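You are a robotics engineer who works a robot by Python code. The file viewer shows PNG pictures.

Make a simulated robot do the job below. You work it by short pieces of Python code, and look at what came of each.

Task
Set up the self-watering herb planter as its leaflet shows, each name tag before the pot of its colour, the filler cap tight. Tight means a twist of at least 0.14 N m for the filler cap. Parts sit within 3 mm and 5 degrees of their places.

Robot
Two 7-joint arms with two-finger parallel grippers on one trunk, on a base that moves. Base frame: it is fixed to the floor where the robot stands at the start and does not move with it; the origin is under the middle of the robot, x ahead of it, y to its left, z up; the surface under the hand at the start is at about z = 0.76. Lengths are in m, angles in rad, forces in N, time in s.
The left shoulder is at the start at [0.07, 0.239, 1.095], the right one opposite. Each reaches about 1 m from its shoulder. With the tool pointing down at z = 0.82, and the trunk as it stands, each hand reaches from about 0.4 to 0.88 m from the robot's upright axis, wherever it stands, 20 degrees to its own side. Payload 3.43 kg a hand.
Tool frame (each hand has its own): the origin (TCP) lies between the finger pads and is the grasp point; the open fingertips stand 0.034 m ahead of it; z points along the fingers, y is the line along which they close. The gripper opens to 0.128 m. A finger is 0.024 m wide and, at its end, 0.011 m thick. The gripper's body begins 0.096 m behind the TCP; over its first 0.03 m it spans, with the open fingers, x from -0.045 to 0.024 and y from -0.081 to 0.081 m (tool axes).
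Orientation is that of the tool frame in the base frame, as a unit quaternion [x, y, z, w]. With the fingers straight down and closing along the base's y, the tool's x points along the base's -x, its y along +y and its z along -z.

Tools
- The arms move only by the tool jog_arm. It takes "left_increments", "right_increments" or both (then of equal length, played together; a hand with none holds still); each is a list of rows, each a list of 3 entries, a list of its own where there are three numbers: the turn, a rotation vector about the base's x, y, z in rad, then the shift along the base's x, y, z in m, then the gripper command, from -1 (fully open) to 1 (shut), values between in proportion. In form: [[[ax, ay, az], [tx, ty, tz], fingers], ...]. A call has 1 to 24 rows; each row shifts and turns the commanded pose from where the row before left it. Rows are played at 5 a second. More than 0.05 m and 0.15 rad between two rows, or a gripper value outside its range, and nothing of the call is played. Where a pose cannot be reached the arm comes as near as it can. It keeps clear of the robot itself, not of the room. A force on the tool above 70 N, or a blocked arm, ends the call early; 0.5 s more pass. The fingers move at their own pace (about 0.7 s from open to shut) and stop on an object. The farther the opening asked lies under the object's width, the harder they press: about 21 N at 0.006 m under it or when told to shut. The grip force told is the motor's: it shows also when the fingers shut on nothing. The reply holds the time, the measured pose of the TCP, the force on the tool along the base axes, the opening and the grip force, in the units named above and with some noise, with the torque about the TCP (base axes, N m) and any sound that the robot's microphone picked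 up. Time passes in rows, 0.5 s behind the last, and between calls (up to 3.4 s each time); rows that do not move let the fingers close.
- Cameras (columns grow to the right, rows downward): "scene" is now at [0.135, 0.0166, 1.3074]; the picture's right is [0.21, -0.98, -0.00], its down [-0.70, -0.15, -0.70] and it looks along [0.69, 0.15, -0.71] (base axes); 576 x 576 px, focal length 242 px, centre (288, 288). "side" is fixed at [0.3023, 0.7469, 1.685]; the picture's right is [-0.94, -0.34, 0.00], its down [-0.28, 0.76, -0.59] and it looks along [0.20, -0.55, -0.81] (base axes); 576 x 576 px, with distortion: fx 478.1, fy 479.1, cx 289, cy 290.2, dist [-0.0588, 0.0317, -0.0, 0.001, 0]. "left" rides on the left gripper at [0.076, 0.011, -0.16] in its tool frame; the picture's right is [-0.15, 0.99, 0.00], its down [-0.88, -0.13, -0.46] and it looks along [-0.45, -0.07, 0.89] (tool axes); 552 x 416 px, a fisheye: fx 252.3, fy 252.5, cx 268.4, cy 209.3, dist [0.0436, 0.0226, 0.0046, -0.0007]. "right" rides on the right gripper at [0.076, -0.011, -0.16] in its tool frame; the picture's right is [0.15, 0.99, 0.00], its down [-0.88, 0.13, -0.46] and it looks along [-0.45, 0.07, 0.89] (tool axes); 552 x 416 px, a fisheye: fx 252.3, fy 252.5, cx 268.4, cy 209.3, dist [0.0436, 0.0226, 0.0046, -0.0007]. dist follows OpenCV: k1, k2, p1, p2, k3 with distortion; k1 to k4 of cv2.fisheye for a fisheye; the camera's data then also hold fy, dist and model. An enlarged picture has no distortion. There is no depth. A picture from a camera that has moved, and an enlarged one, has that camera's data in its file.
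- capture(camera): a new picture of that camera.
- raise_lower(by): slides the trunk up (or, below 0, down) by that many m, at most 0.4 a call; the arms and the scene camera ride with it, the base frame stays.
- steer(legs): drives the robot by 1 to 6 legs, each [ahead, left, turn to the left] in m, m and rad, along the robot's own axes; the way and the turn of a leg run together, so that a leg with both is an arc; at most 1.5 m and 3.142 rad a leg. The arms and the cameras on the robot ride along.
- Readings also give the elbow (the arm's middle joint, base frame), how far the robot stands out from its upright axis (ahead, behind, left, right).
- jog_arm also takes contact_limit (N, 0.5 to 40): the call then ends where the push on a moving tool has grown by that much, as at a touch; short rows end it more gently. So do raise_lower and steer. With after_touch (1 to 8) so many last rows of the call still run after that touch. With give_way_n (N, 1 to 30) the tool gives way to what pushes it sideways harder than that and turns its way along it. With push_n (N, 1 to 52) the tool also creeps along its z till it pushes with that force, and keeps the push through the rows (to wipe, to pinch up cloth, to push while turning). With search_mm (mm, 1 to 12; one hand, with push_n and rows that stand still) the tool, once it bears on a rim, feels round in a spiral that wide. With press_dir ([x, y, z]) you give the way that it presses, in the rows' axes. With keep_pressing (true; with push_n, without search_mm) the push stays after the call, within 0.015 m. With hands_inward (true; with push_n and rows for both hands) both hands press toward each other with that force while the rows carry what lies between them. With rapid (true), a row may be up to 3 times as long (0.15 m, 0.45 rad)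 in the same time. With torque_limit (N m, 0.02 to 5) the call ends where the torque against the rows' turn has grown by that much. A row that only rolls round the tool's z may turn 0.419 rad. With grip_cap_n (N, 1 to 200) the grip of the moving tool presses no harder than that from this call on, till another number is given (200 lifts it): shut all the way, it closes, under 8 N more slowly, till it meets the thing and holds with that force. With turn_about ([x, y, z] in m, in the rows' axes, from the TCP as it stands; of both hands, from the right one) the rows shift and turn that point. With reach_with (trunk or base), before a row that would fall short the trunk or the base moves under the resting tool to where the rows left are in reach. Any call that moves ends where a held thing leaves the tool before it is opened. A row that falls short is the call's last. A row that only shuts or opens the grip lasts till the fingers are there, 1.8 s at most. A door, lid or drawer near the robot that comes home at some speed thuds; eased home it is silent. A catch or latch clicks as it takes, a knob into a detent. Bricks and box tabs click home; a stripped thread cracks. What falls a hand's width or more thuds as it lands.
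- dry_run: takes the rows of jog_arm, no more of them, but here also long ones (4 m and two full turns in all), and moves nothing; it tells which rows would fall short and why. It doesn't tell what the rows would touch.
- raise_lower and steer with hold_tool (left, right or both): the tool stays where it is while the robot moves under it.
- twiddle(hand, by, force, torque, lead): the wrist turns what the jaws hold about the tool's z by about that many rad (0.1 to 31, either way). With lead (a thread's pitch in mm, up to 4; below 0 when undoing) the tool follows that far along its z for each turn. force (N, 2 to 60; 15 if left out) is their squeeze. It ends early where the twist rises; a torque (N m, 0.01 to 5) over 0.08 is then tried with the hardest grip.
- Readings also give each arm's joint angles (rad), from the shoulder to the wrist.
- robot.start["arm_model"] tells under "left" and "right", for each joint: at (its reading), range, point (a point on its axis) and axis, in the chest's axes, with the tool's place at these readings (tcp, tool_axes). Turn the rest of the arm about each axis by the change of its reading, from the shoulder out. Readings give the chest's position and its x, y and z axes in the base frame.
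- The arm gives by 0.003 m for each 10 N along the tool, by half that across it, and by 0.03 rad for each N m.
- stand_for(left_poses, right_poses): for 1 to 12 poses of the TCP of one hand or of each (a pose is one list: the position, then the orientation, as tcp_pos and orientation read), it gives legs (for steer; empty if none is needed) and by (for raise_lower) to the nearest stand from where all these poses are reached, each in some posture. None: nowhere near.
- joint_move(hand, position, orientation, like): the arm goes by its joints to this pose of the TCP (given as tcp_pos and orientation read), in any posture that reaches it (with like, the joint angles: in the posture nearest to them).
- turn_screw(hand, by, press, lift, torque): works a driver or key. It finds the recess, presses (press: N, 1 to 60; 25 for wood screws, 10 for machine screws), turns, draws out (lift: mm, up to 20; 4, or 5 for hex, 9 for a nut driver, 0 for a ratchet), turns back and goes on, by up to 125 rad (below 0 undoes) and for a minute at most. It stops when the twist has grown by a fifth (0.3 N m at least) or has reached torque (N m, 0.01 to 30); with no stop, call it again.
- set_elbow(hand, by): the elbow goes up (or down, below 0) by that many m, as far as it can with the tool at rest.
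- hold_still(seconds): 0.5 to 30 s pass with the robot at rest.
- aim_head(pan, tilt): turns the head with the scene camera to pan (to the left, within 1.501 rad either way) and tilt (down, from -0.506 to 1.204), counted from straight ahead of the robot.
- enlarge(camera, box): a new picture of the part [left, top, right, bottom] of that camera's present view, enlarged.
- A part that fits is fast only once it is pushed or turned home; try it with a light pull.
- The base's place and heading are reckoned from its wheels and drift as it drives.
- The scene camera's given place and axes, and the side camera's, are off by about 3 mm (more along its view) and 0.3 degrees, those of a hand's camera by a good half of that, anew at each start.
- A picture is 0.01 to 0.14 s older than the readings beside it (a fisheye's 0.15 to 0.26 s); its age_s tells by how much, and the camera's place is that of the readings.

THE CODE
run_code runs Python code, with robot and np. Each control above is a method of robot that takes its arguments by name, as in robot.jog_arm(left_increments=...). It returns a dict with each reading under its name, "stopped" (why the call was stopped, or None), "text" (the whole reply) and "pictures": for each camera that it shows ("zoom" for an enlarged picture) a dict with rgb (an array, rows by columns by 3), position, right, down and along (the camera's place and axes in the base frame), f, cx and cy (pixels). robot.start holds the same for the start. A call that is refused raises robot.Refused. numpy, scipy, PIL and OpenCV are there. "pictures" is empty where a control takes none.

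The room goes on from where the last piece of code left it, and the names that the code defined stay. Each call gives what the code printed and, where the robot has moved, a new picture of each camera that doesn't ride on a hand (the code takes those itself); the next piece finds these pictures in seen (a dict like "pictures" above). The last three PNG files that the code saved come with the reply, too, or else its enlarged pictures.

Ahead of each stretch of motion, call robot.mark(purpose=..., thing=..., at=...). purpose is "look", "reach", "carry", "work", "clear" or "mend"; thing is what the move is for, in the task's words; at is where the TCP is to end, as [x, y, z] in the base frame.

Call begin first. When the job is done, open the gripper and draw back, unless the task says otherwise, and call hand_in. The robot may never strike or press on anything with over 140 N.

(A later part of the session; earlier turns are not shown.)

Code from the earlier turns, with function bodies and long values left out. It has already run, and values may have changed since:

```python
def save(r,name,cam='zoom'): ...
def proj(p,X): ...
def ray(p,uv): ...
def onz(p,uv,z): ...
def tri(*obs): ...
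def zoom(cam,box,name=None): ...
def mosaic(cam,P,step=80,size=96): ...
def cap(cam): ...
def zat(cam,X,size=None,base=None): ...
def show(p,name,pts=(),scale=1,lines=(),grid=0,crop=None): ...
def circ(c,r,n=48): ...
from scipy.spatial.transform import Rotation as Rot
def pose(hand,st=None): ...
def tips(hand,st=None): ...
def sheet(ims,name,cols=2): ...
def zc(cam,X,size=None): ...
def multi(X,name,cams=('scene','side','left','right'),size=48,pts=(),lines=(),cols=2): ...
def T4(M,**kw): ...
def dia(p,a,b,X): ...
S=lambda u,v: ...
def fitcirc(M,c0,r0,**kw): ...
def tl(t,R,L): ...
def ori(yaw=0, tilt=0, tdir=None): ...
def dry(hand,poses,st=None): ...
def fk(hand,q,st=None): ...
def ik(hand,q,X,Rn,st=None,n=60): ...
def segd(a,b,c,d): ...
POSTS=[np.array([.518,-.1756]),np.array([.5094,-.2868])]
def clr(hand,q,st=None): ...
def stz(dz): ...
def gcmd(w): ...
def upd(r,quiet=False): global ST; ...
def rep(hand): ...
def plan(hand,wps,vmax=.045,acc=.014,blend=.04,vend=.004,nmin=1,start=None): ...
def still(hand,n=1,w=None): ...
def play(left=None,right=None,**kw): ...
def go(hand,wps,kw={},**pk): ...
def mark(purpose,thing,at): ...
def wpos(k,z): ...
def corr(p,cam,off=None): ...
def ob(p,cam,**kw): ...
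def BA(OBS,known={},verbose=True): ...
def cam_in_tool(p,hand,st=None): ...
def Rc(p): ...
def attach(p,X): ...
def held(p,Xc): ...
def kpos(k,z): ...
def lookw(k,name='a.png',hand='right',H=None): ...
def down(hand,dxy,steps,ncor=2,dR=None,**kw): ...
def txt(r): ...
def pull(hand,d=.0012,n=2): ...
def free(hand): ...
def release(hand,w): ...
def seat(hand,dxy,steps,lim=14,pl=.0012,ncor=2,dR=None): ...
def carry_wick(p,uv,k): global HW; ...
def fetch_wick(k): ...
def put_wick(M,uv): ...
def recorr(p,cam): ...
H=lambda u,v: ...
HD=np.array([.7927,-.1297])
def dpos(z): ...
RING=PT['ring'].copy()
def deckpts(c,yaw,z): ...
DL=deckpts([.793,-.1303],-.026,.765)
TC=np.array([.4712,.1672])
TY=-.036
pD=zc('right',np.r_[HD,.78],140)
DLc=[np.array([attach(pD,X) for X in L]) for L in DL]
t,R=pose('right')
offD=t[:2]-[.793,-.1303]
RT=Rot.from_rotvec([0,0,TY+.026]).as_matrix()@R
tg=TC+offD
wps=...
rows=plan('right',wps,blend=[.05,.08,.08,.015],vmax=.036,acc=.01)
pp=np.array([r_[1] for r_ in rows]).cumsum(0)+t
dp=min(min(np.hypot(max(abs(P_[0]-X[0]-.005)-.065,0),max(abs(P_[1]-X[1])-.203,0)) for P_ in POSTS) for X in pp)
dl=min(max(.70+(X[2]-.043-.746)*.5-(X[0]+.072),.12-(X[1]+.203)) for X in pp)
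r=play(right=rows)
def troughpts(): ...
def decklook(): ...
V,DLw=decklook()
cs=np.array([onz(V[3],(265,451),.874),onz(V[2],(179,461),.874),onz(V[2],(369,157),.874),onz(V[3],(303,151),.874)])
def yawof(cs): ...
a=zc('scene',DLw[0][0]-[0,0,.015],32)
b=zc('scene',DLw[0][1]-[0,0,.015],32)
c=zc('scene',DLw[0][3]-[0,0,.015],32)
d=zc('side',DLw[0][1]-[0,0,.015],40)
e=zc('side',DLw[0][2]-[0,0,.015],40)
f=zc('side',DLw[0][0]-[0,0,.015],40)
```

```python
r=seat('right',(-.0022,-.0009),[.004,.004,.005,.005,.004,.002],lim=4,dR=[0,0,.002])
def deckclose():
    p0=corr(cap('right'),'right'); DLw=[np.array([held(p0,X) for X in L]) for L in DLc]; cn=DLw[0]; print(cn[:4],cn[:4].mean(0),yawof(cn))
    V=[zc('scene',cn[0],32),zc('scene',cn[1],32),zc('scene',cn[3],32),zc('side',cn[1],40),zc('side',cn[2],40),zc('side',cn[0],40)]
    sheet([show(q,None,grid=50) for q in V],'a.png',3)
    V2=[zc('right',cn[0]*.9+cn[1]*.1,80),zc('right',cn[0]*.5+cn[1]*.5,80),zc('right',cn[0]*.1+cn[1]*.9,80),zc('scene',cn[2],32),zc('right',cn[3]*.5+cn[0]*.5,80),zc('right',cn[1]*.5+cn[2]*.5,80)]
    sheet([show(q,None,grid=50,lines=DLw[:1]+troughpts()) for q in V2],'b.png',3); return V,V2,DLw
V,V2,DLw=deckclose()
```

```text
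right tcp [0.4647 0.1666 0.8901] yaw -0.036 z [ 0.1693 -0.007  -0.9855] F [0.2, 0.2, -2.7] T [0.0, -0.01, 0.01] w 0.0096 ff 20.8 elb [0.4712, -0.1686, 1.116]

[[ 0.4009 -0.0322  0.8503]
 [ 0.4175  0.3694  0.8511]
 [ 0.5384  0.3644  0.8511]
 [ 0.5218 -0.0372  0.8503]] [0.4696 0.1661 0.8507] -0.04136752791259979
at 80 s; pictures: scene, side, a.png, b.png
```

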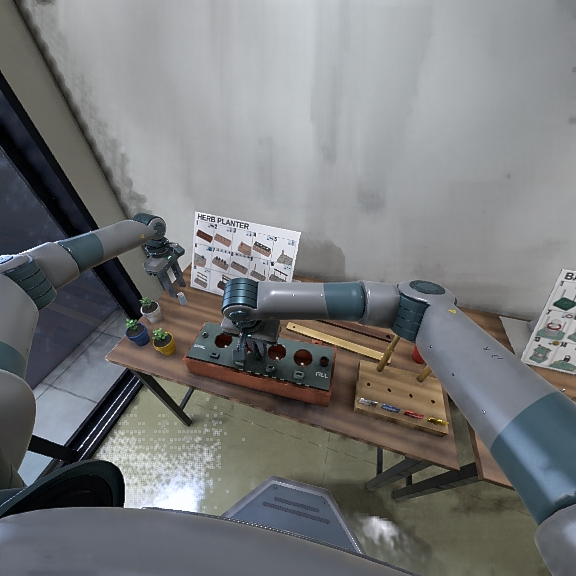

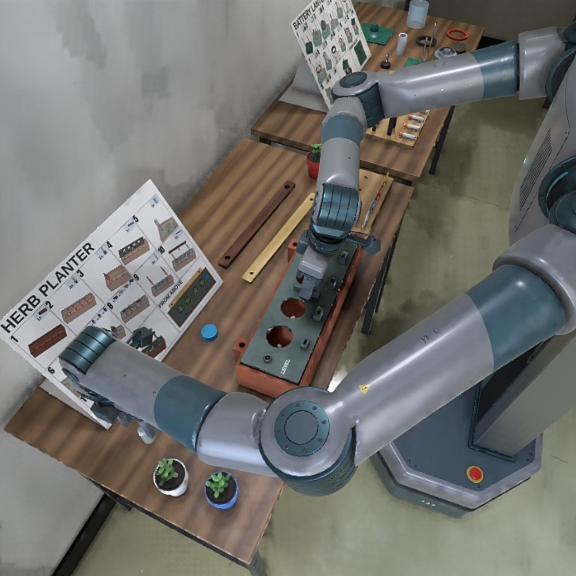

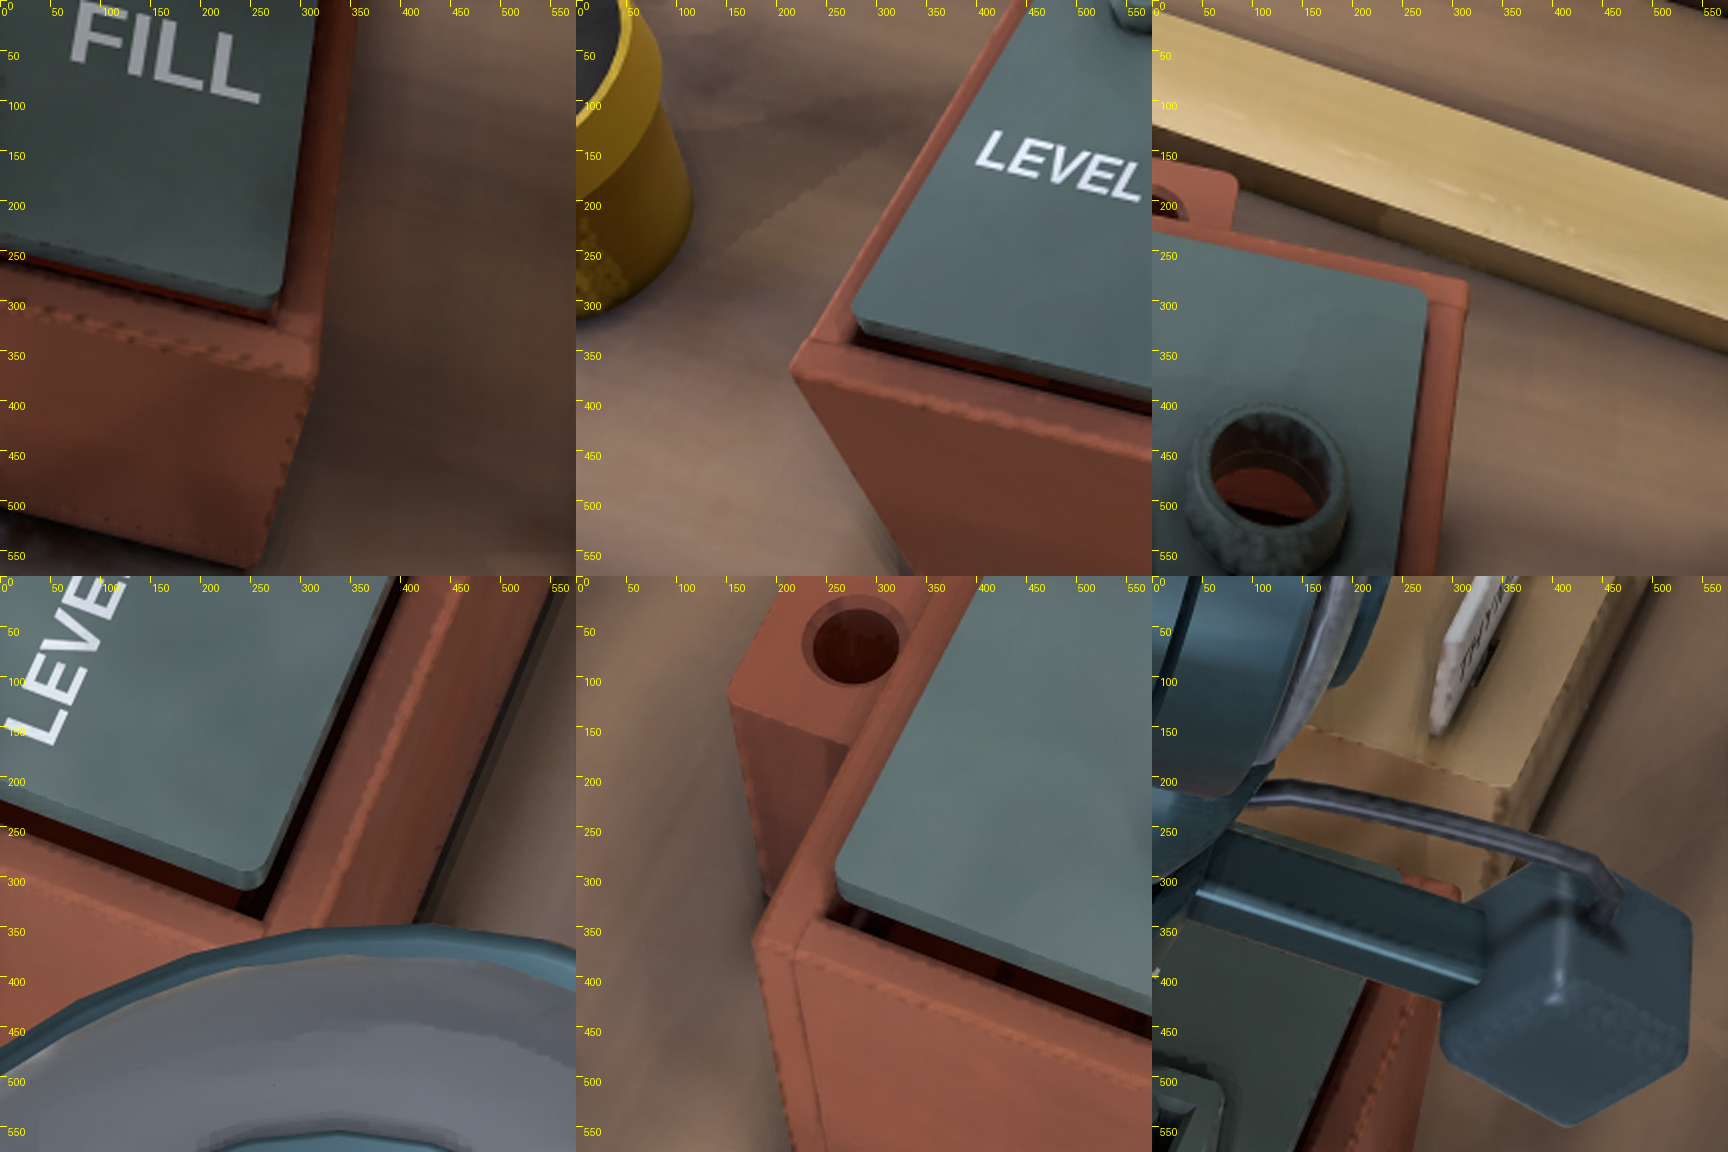

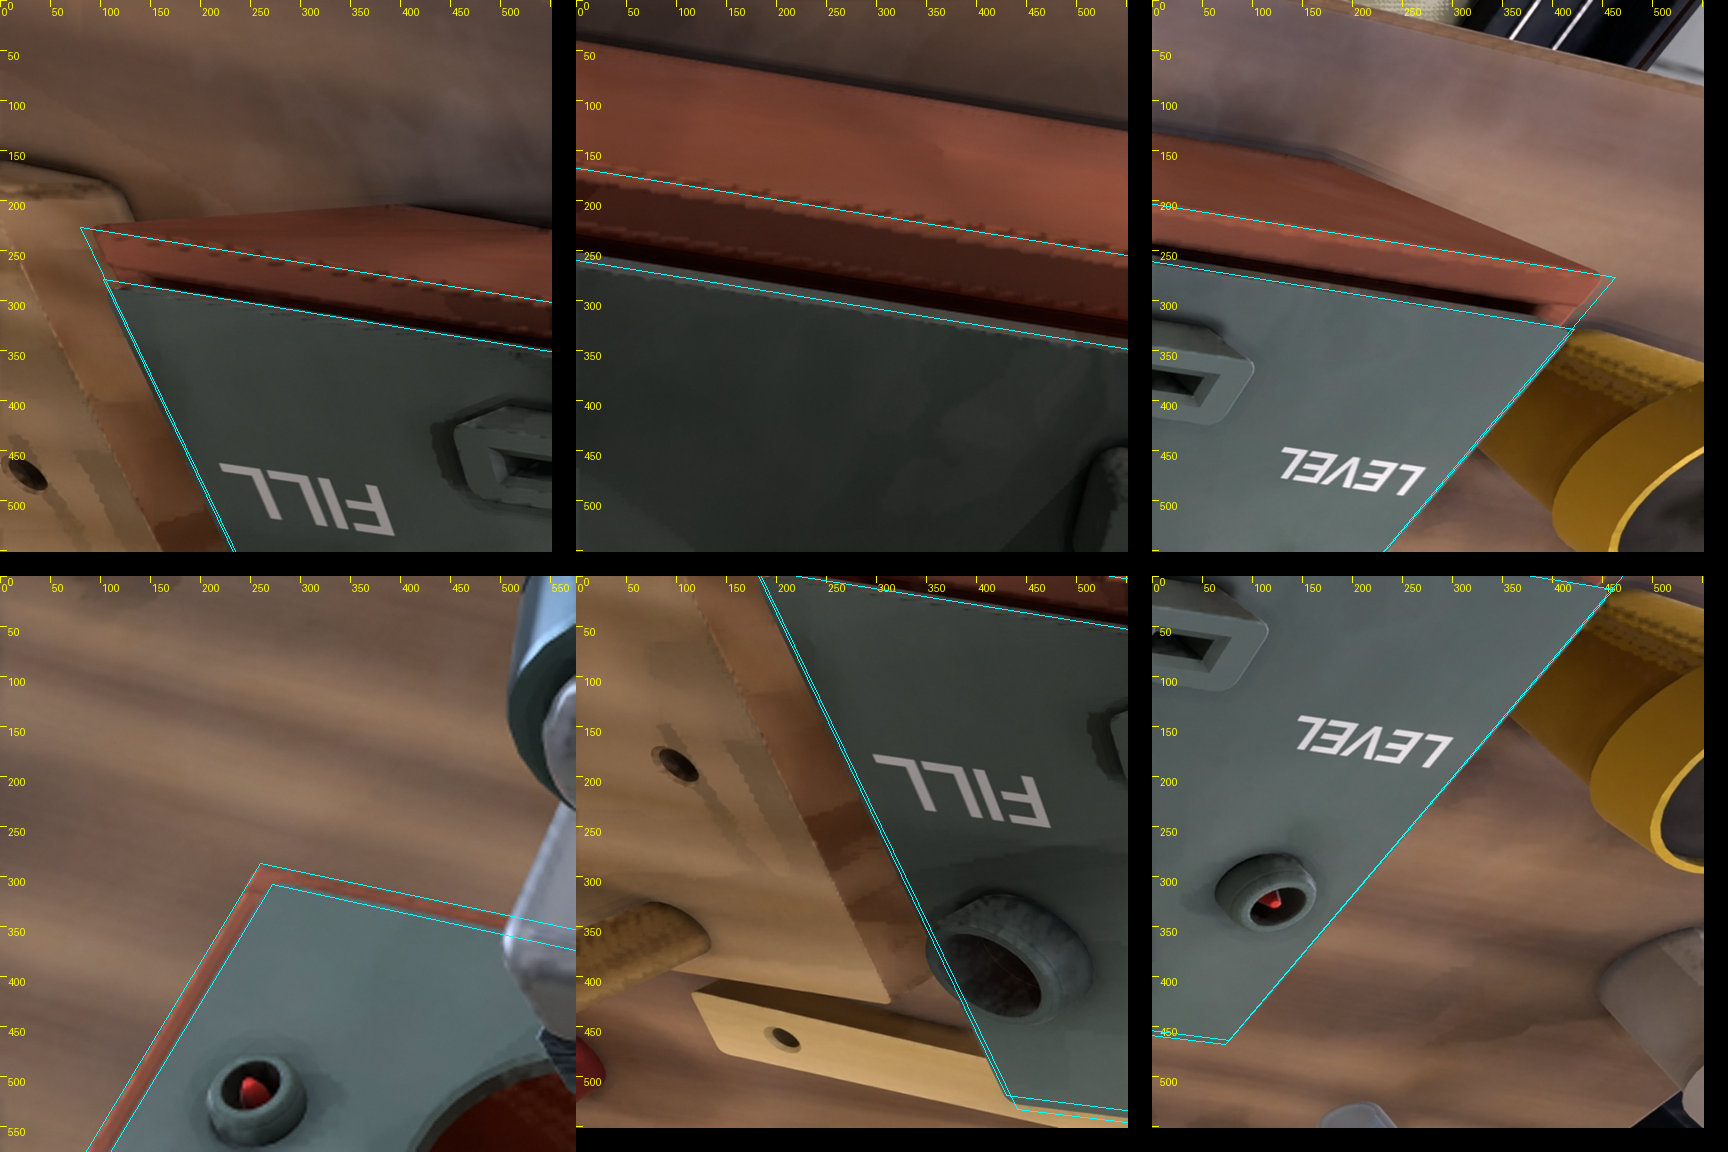

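```python
r=seat('right',(.0004,.0013),[0,.001,.002,.003,.003,.003,.002,.002,.002,.002,.002,.002],lim=7,dR=[0,0,.003],ncor=1)
V,V2,DLw=deckclose()
```

```text
STOPPED: stopped in row 5 (right hand): the force on the tool changed by as much as was asked; the commanded pose now lies on the row's line, as far along as the tool got
right tcp [0.4651 0.1667 0.888 ] yaw -0.028 z [ 0.1674 -0.0063 -0.9859] F [-0.4, 0.2, -3.1] T [-0.01, -0.04, 0.01] w 0.0096 ff 20.6 elb [0.4703, -0.1681, 1.1134]
stopped in row 5 (right hand): the force on the tool changed by as much as was asked; the commanded pose now lies on the row's line, as far along as the tool got
[[ 0.4026 -0.032   0.8501]
 [ 0.4157  0.3698  0.8495]
 [ 0.5366  0.3658  0.8495]
 [ 0.5235 -0.0359  0.8501]] [0.4696 0.1669 0.8498] -0.03254163982222981
at 82 s; pictures: scene, side, a.png, b.png
```

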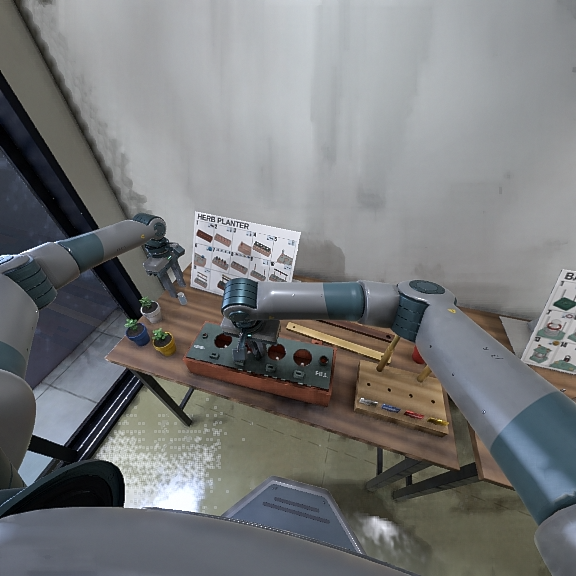

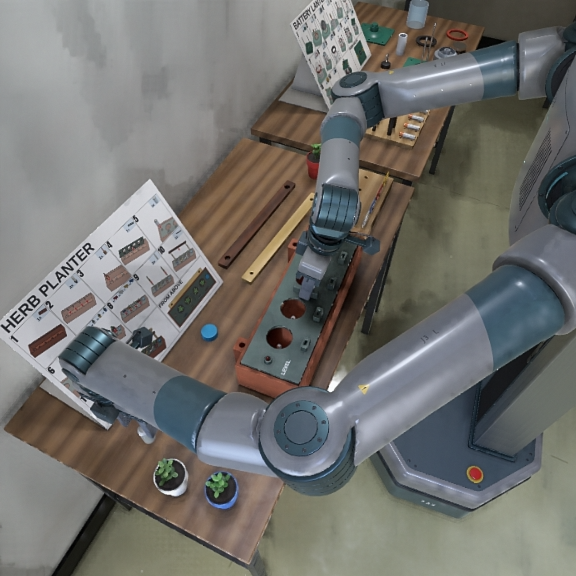

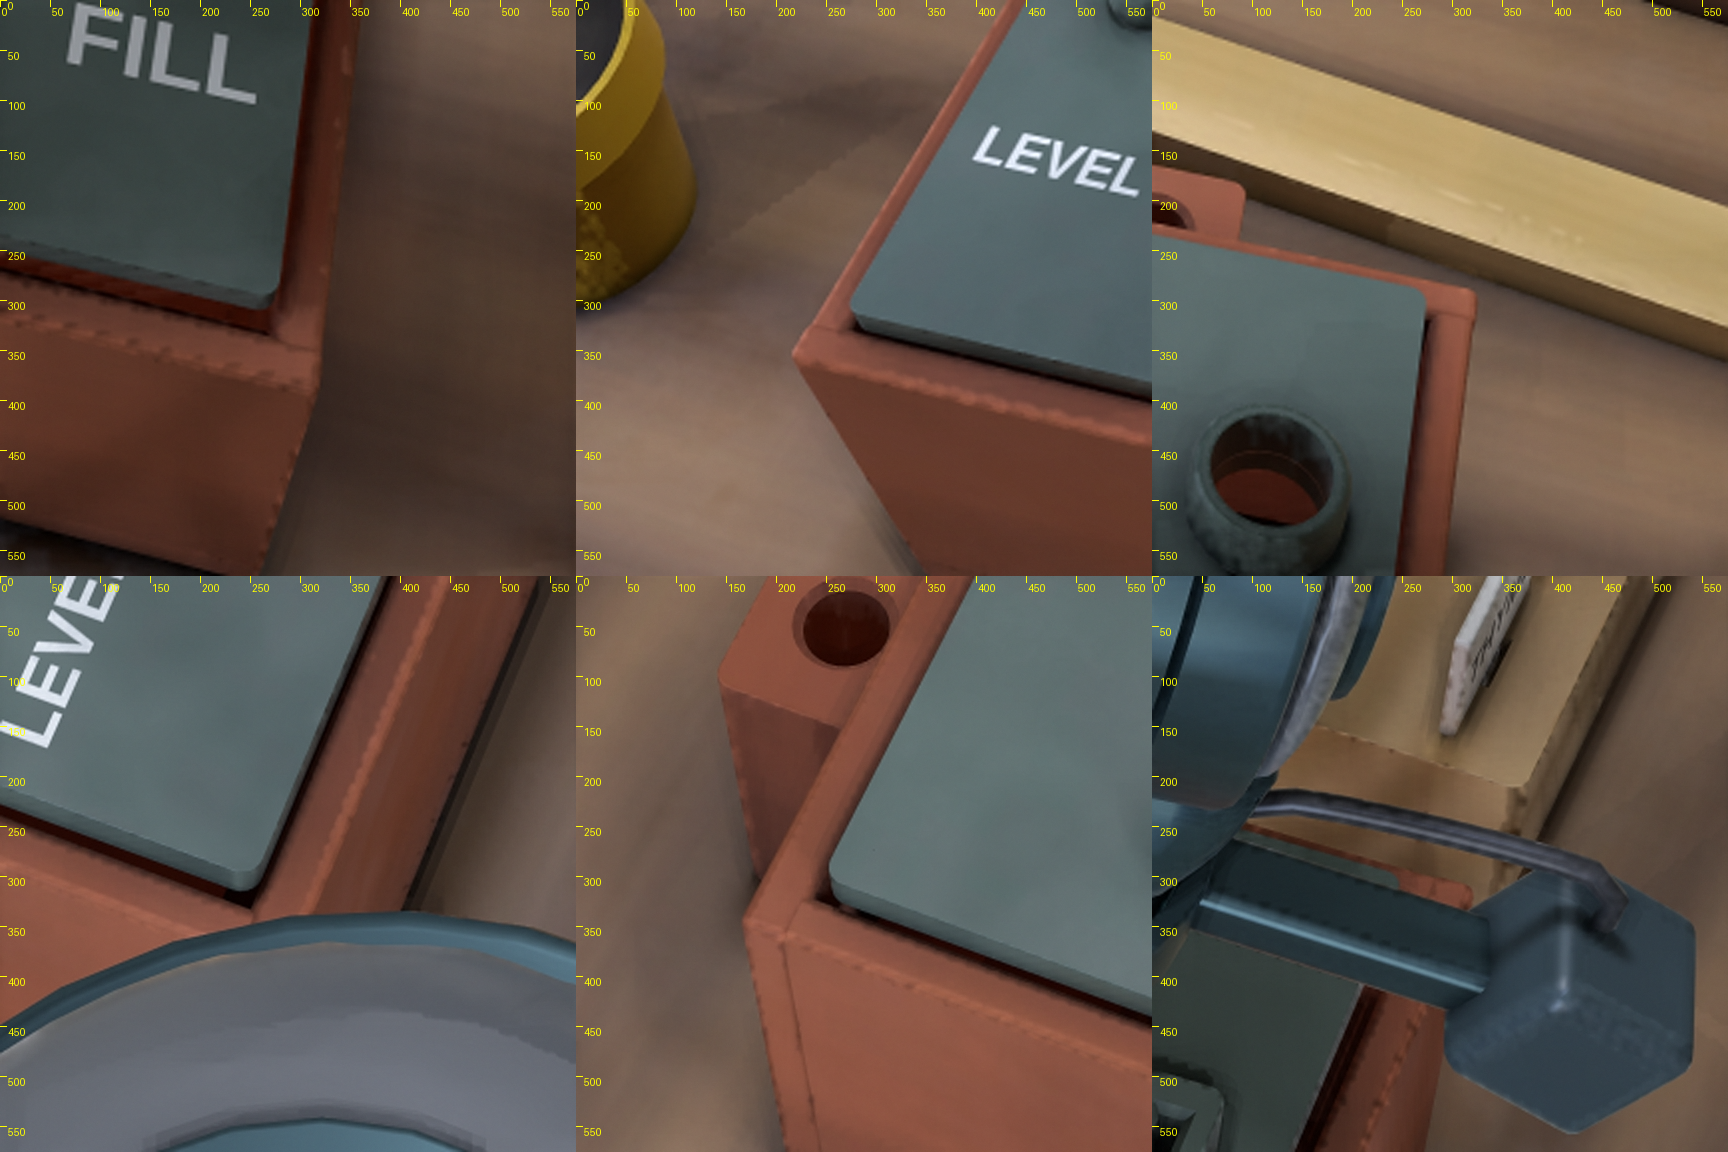

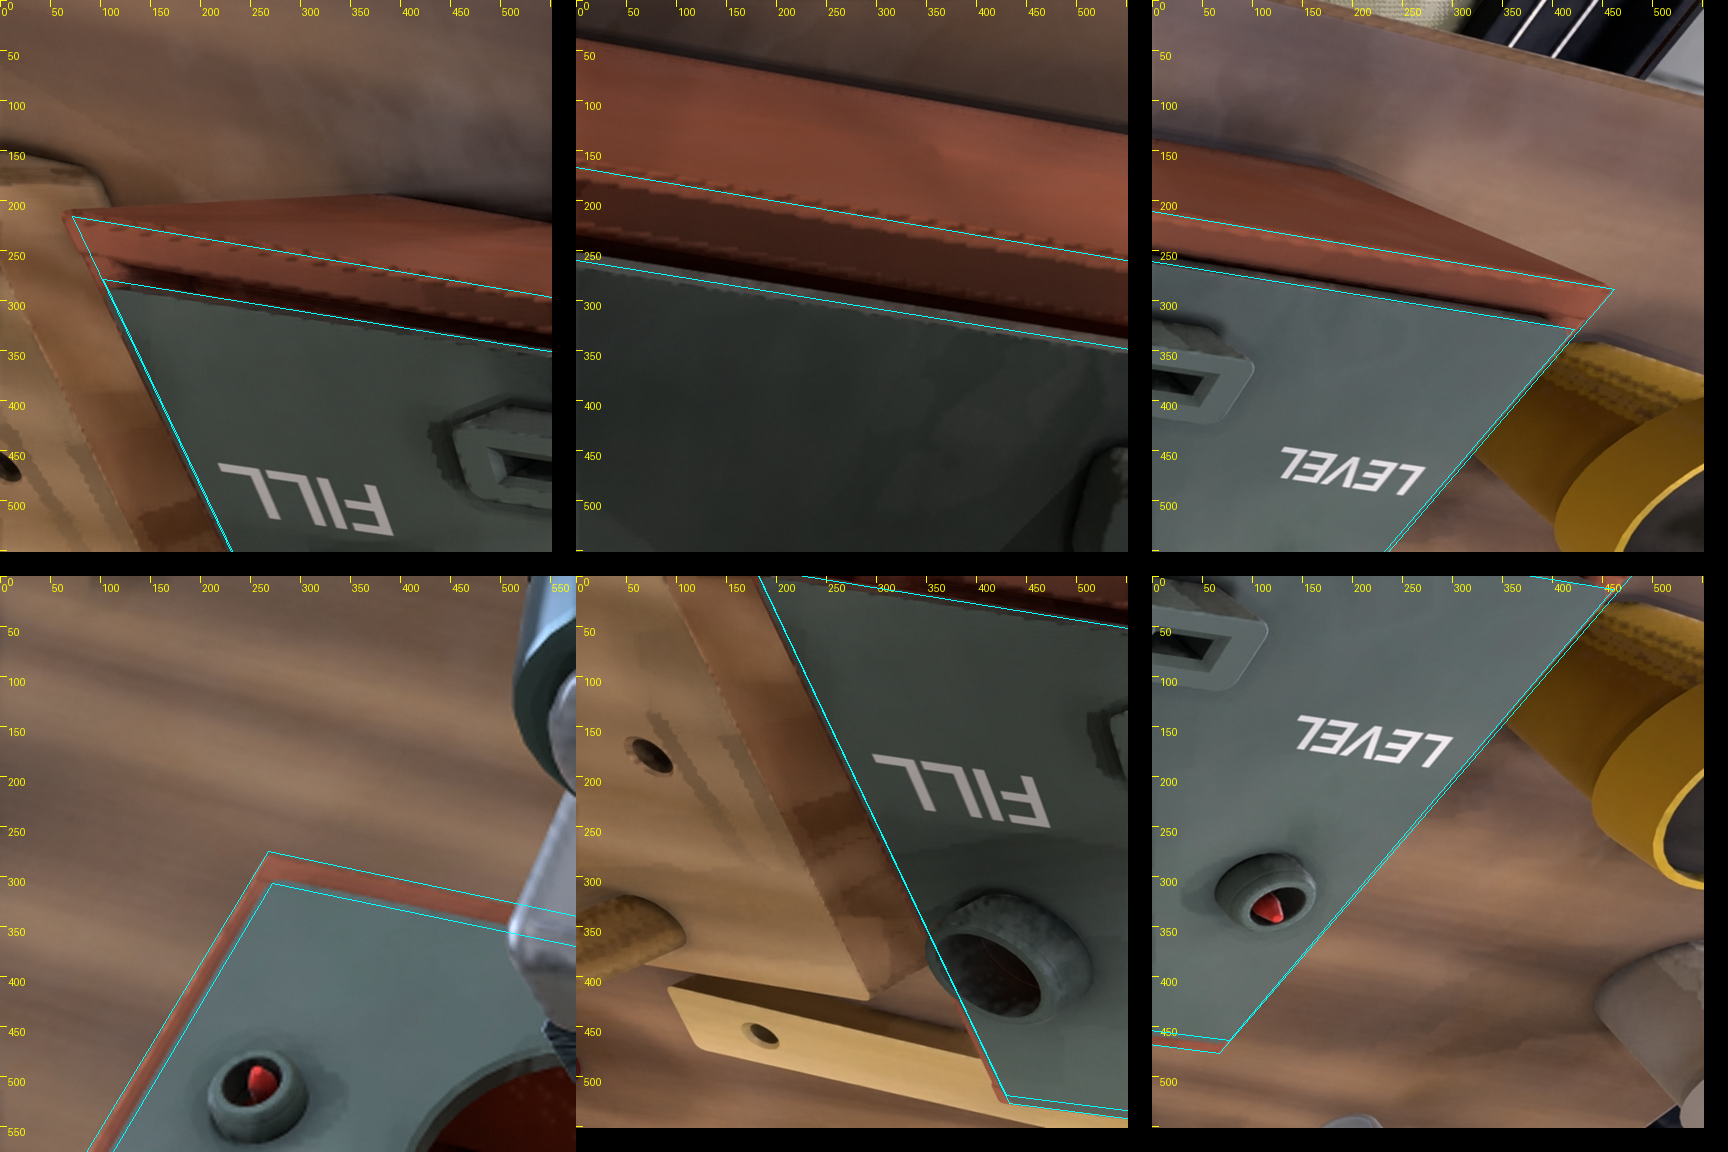

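```python
r=play(right=[[[0,0,-.006],[.0001,0,0],1]]+still('right',1)); rep('right')
V,V2,DLw=deckclose()
```

```text
right tcp [0.4652 0.167  0.888 ] yaw -0.034 z [ 0.1673 -0.0088 -0.9859] F [-0.2, 0.2, -2.3] T [-0.01, 0.02, -0.03] w 0.0096 ff 20.9 elb [0.4719, -0.1677, 1.1134]
[[ 0.4023 -0.0316  0.8504]
 [ 0.4179  0.3701  0.8495]
 [ 0.5388  0.3654  0.8492]
 [ 0.5232 -0.0363  0.8502]] [0.4706 0.1669 0.8498] -0.03893478340521573
at 83 s; pictures: scene, side, a.png, b.png
```

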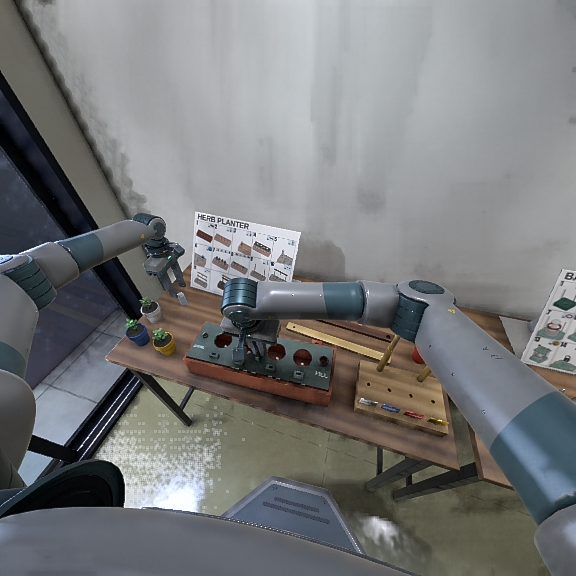

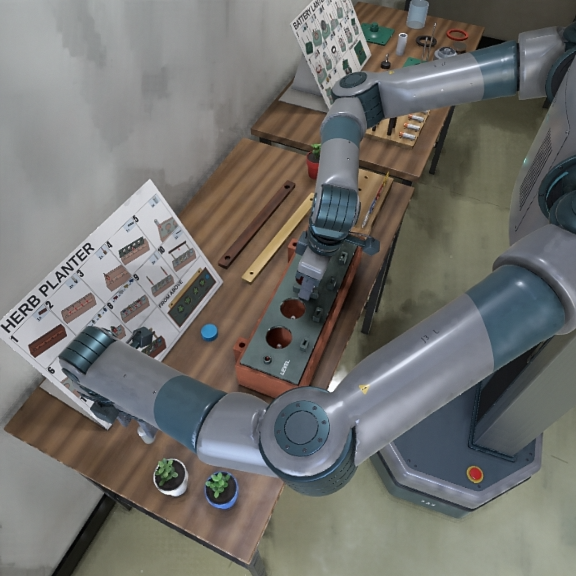

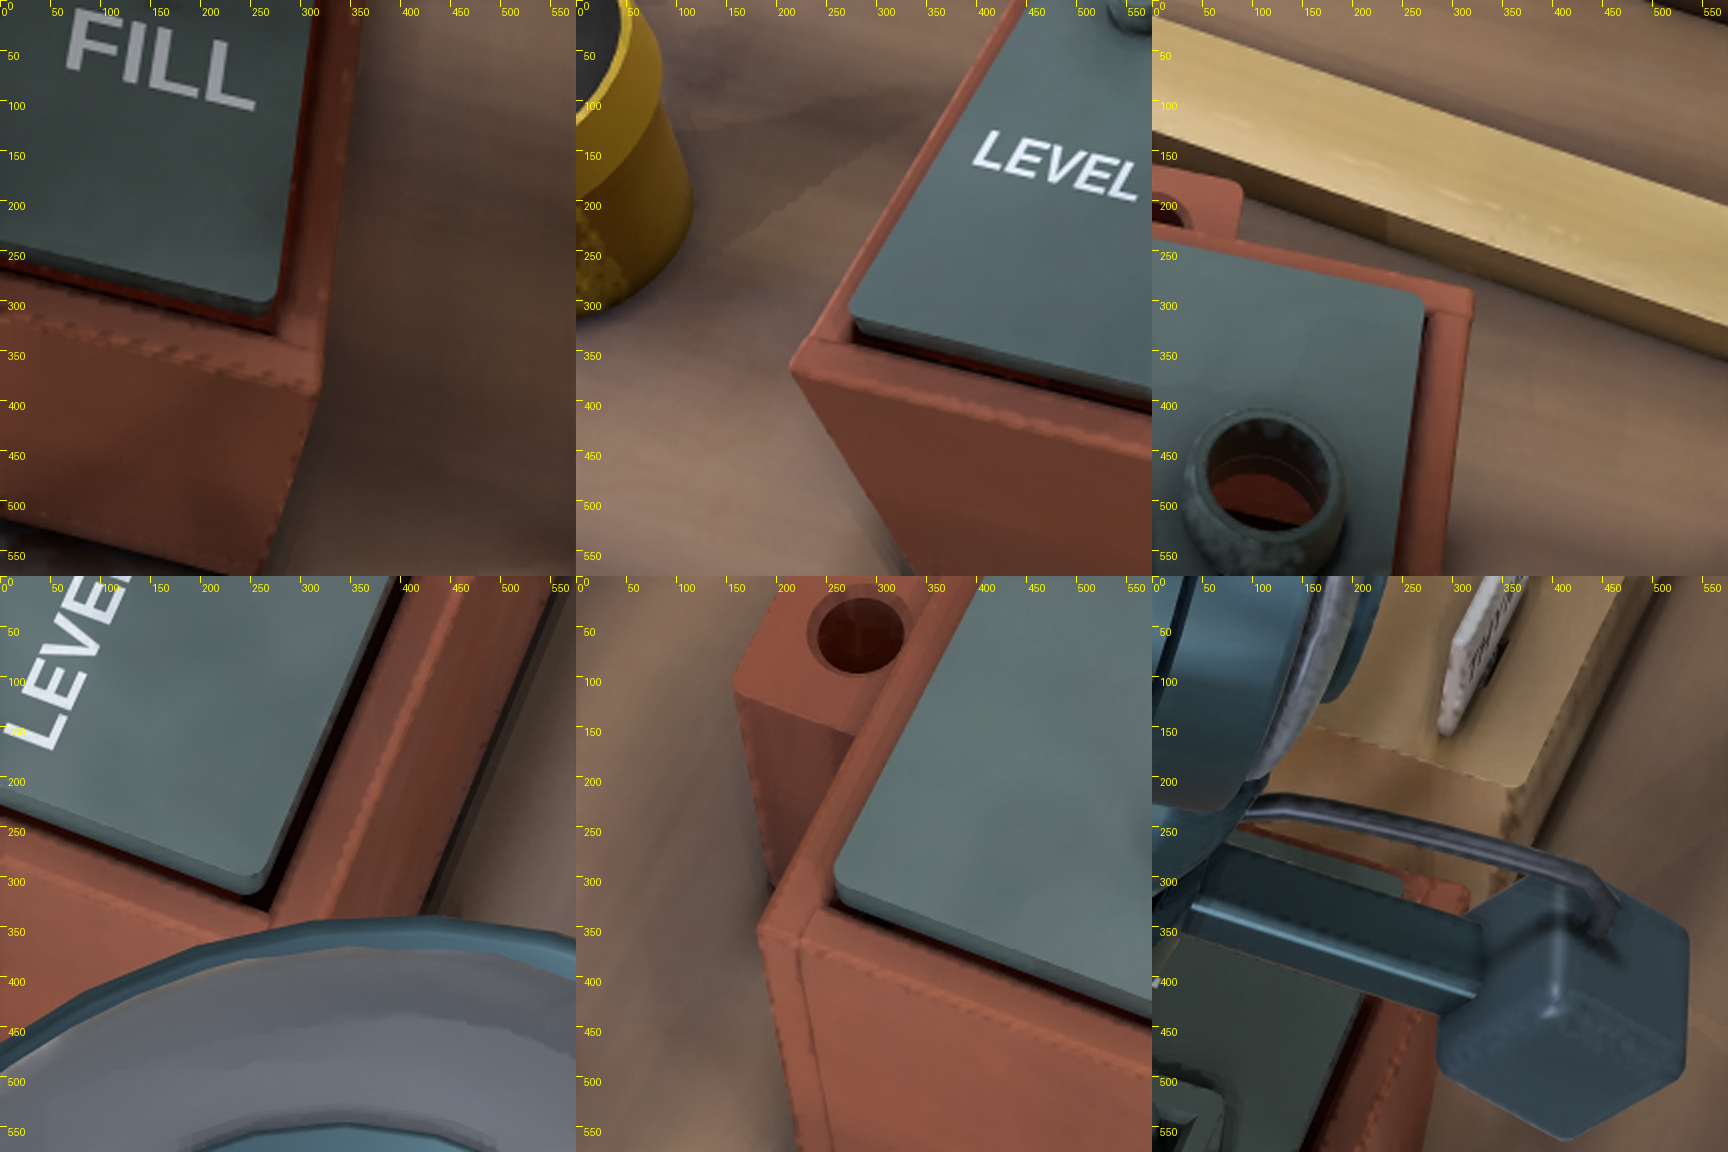

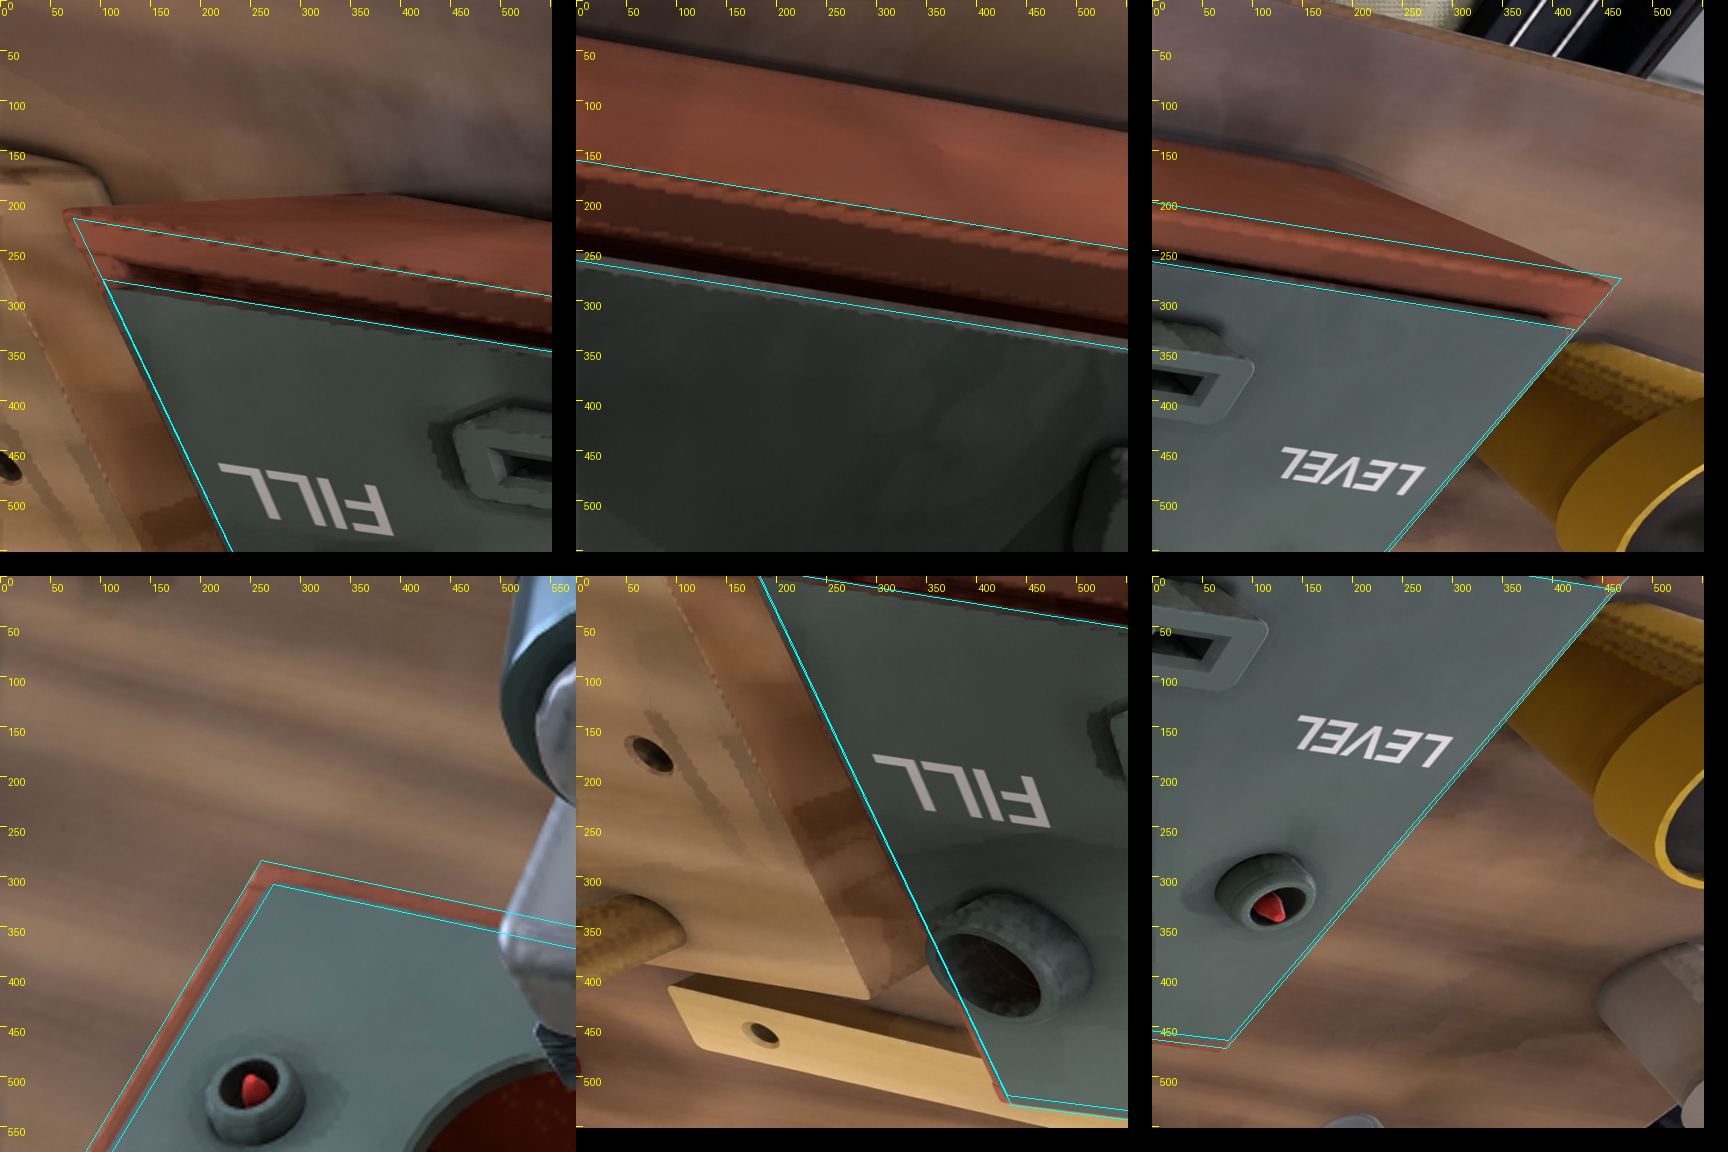

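```python
r=seat('right',(0,0),[.002,.002,.003,.003,.002,.002,.002,.002,.002,.002,.002],lim=8,ncor=1)
V,V2,DLw=deckclose()
```

```text
STOPPED: stopped in row 9 (right hand): the force on the tool changed by as much as was asked; the commanded pose now lies on the row's line, as far along as the tool got
right tcp [0.4648 0.1679 0.8747] yaw -0.036 z [ 0.1674 -0.007  -0.9859] F [-0.6, 0.7, -3.7] T [0.0, 0.02, -0.01] w 0.0096 ff 20.7 elb [0.4687, -0.1689, 1.1082]
stopped in row 9 (right hand): the force on the tool changed by as much as was asked; the commanded pose now lies on the row's line, as far along as the tool got
[[ 0.4022 -0.0326  0.8363]
 [ 0.4187  0.369   0.8364]
 [ 0.5396  0.364   0.8363]
 [ 0.5231 -0.0376  0.8363]] [0.4709 0.1657 0.8363] -0.04110547774471372
at 85 s; pictures: scene, side, a.png, b.png
```

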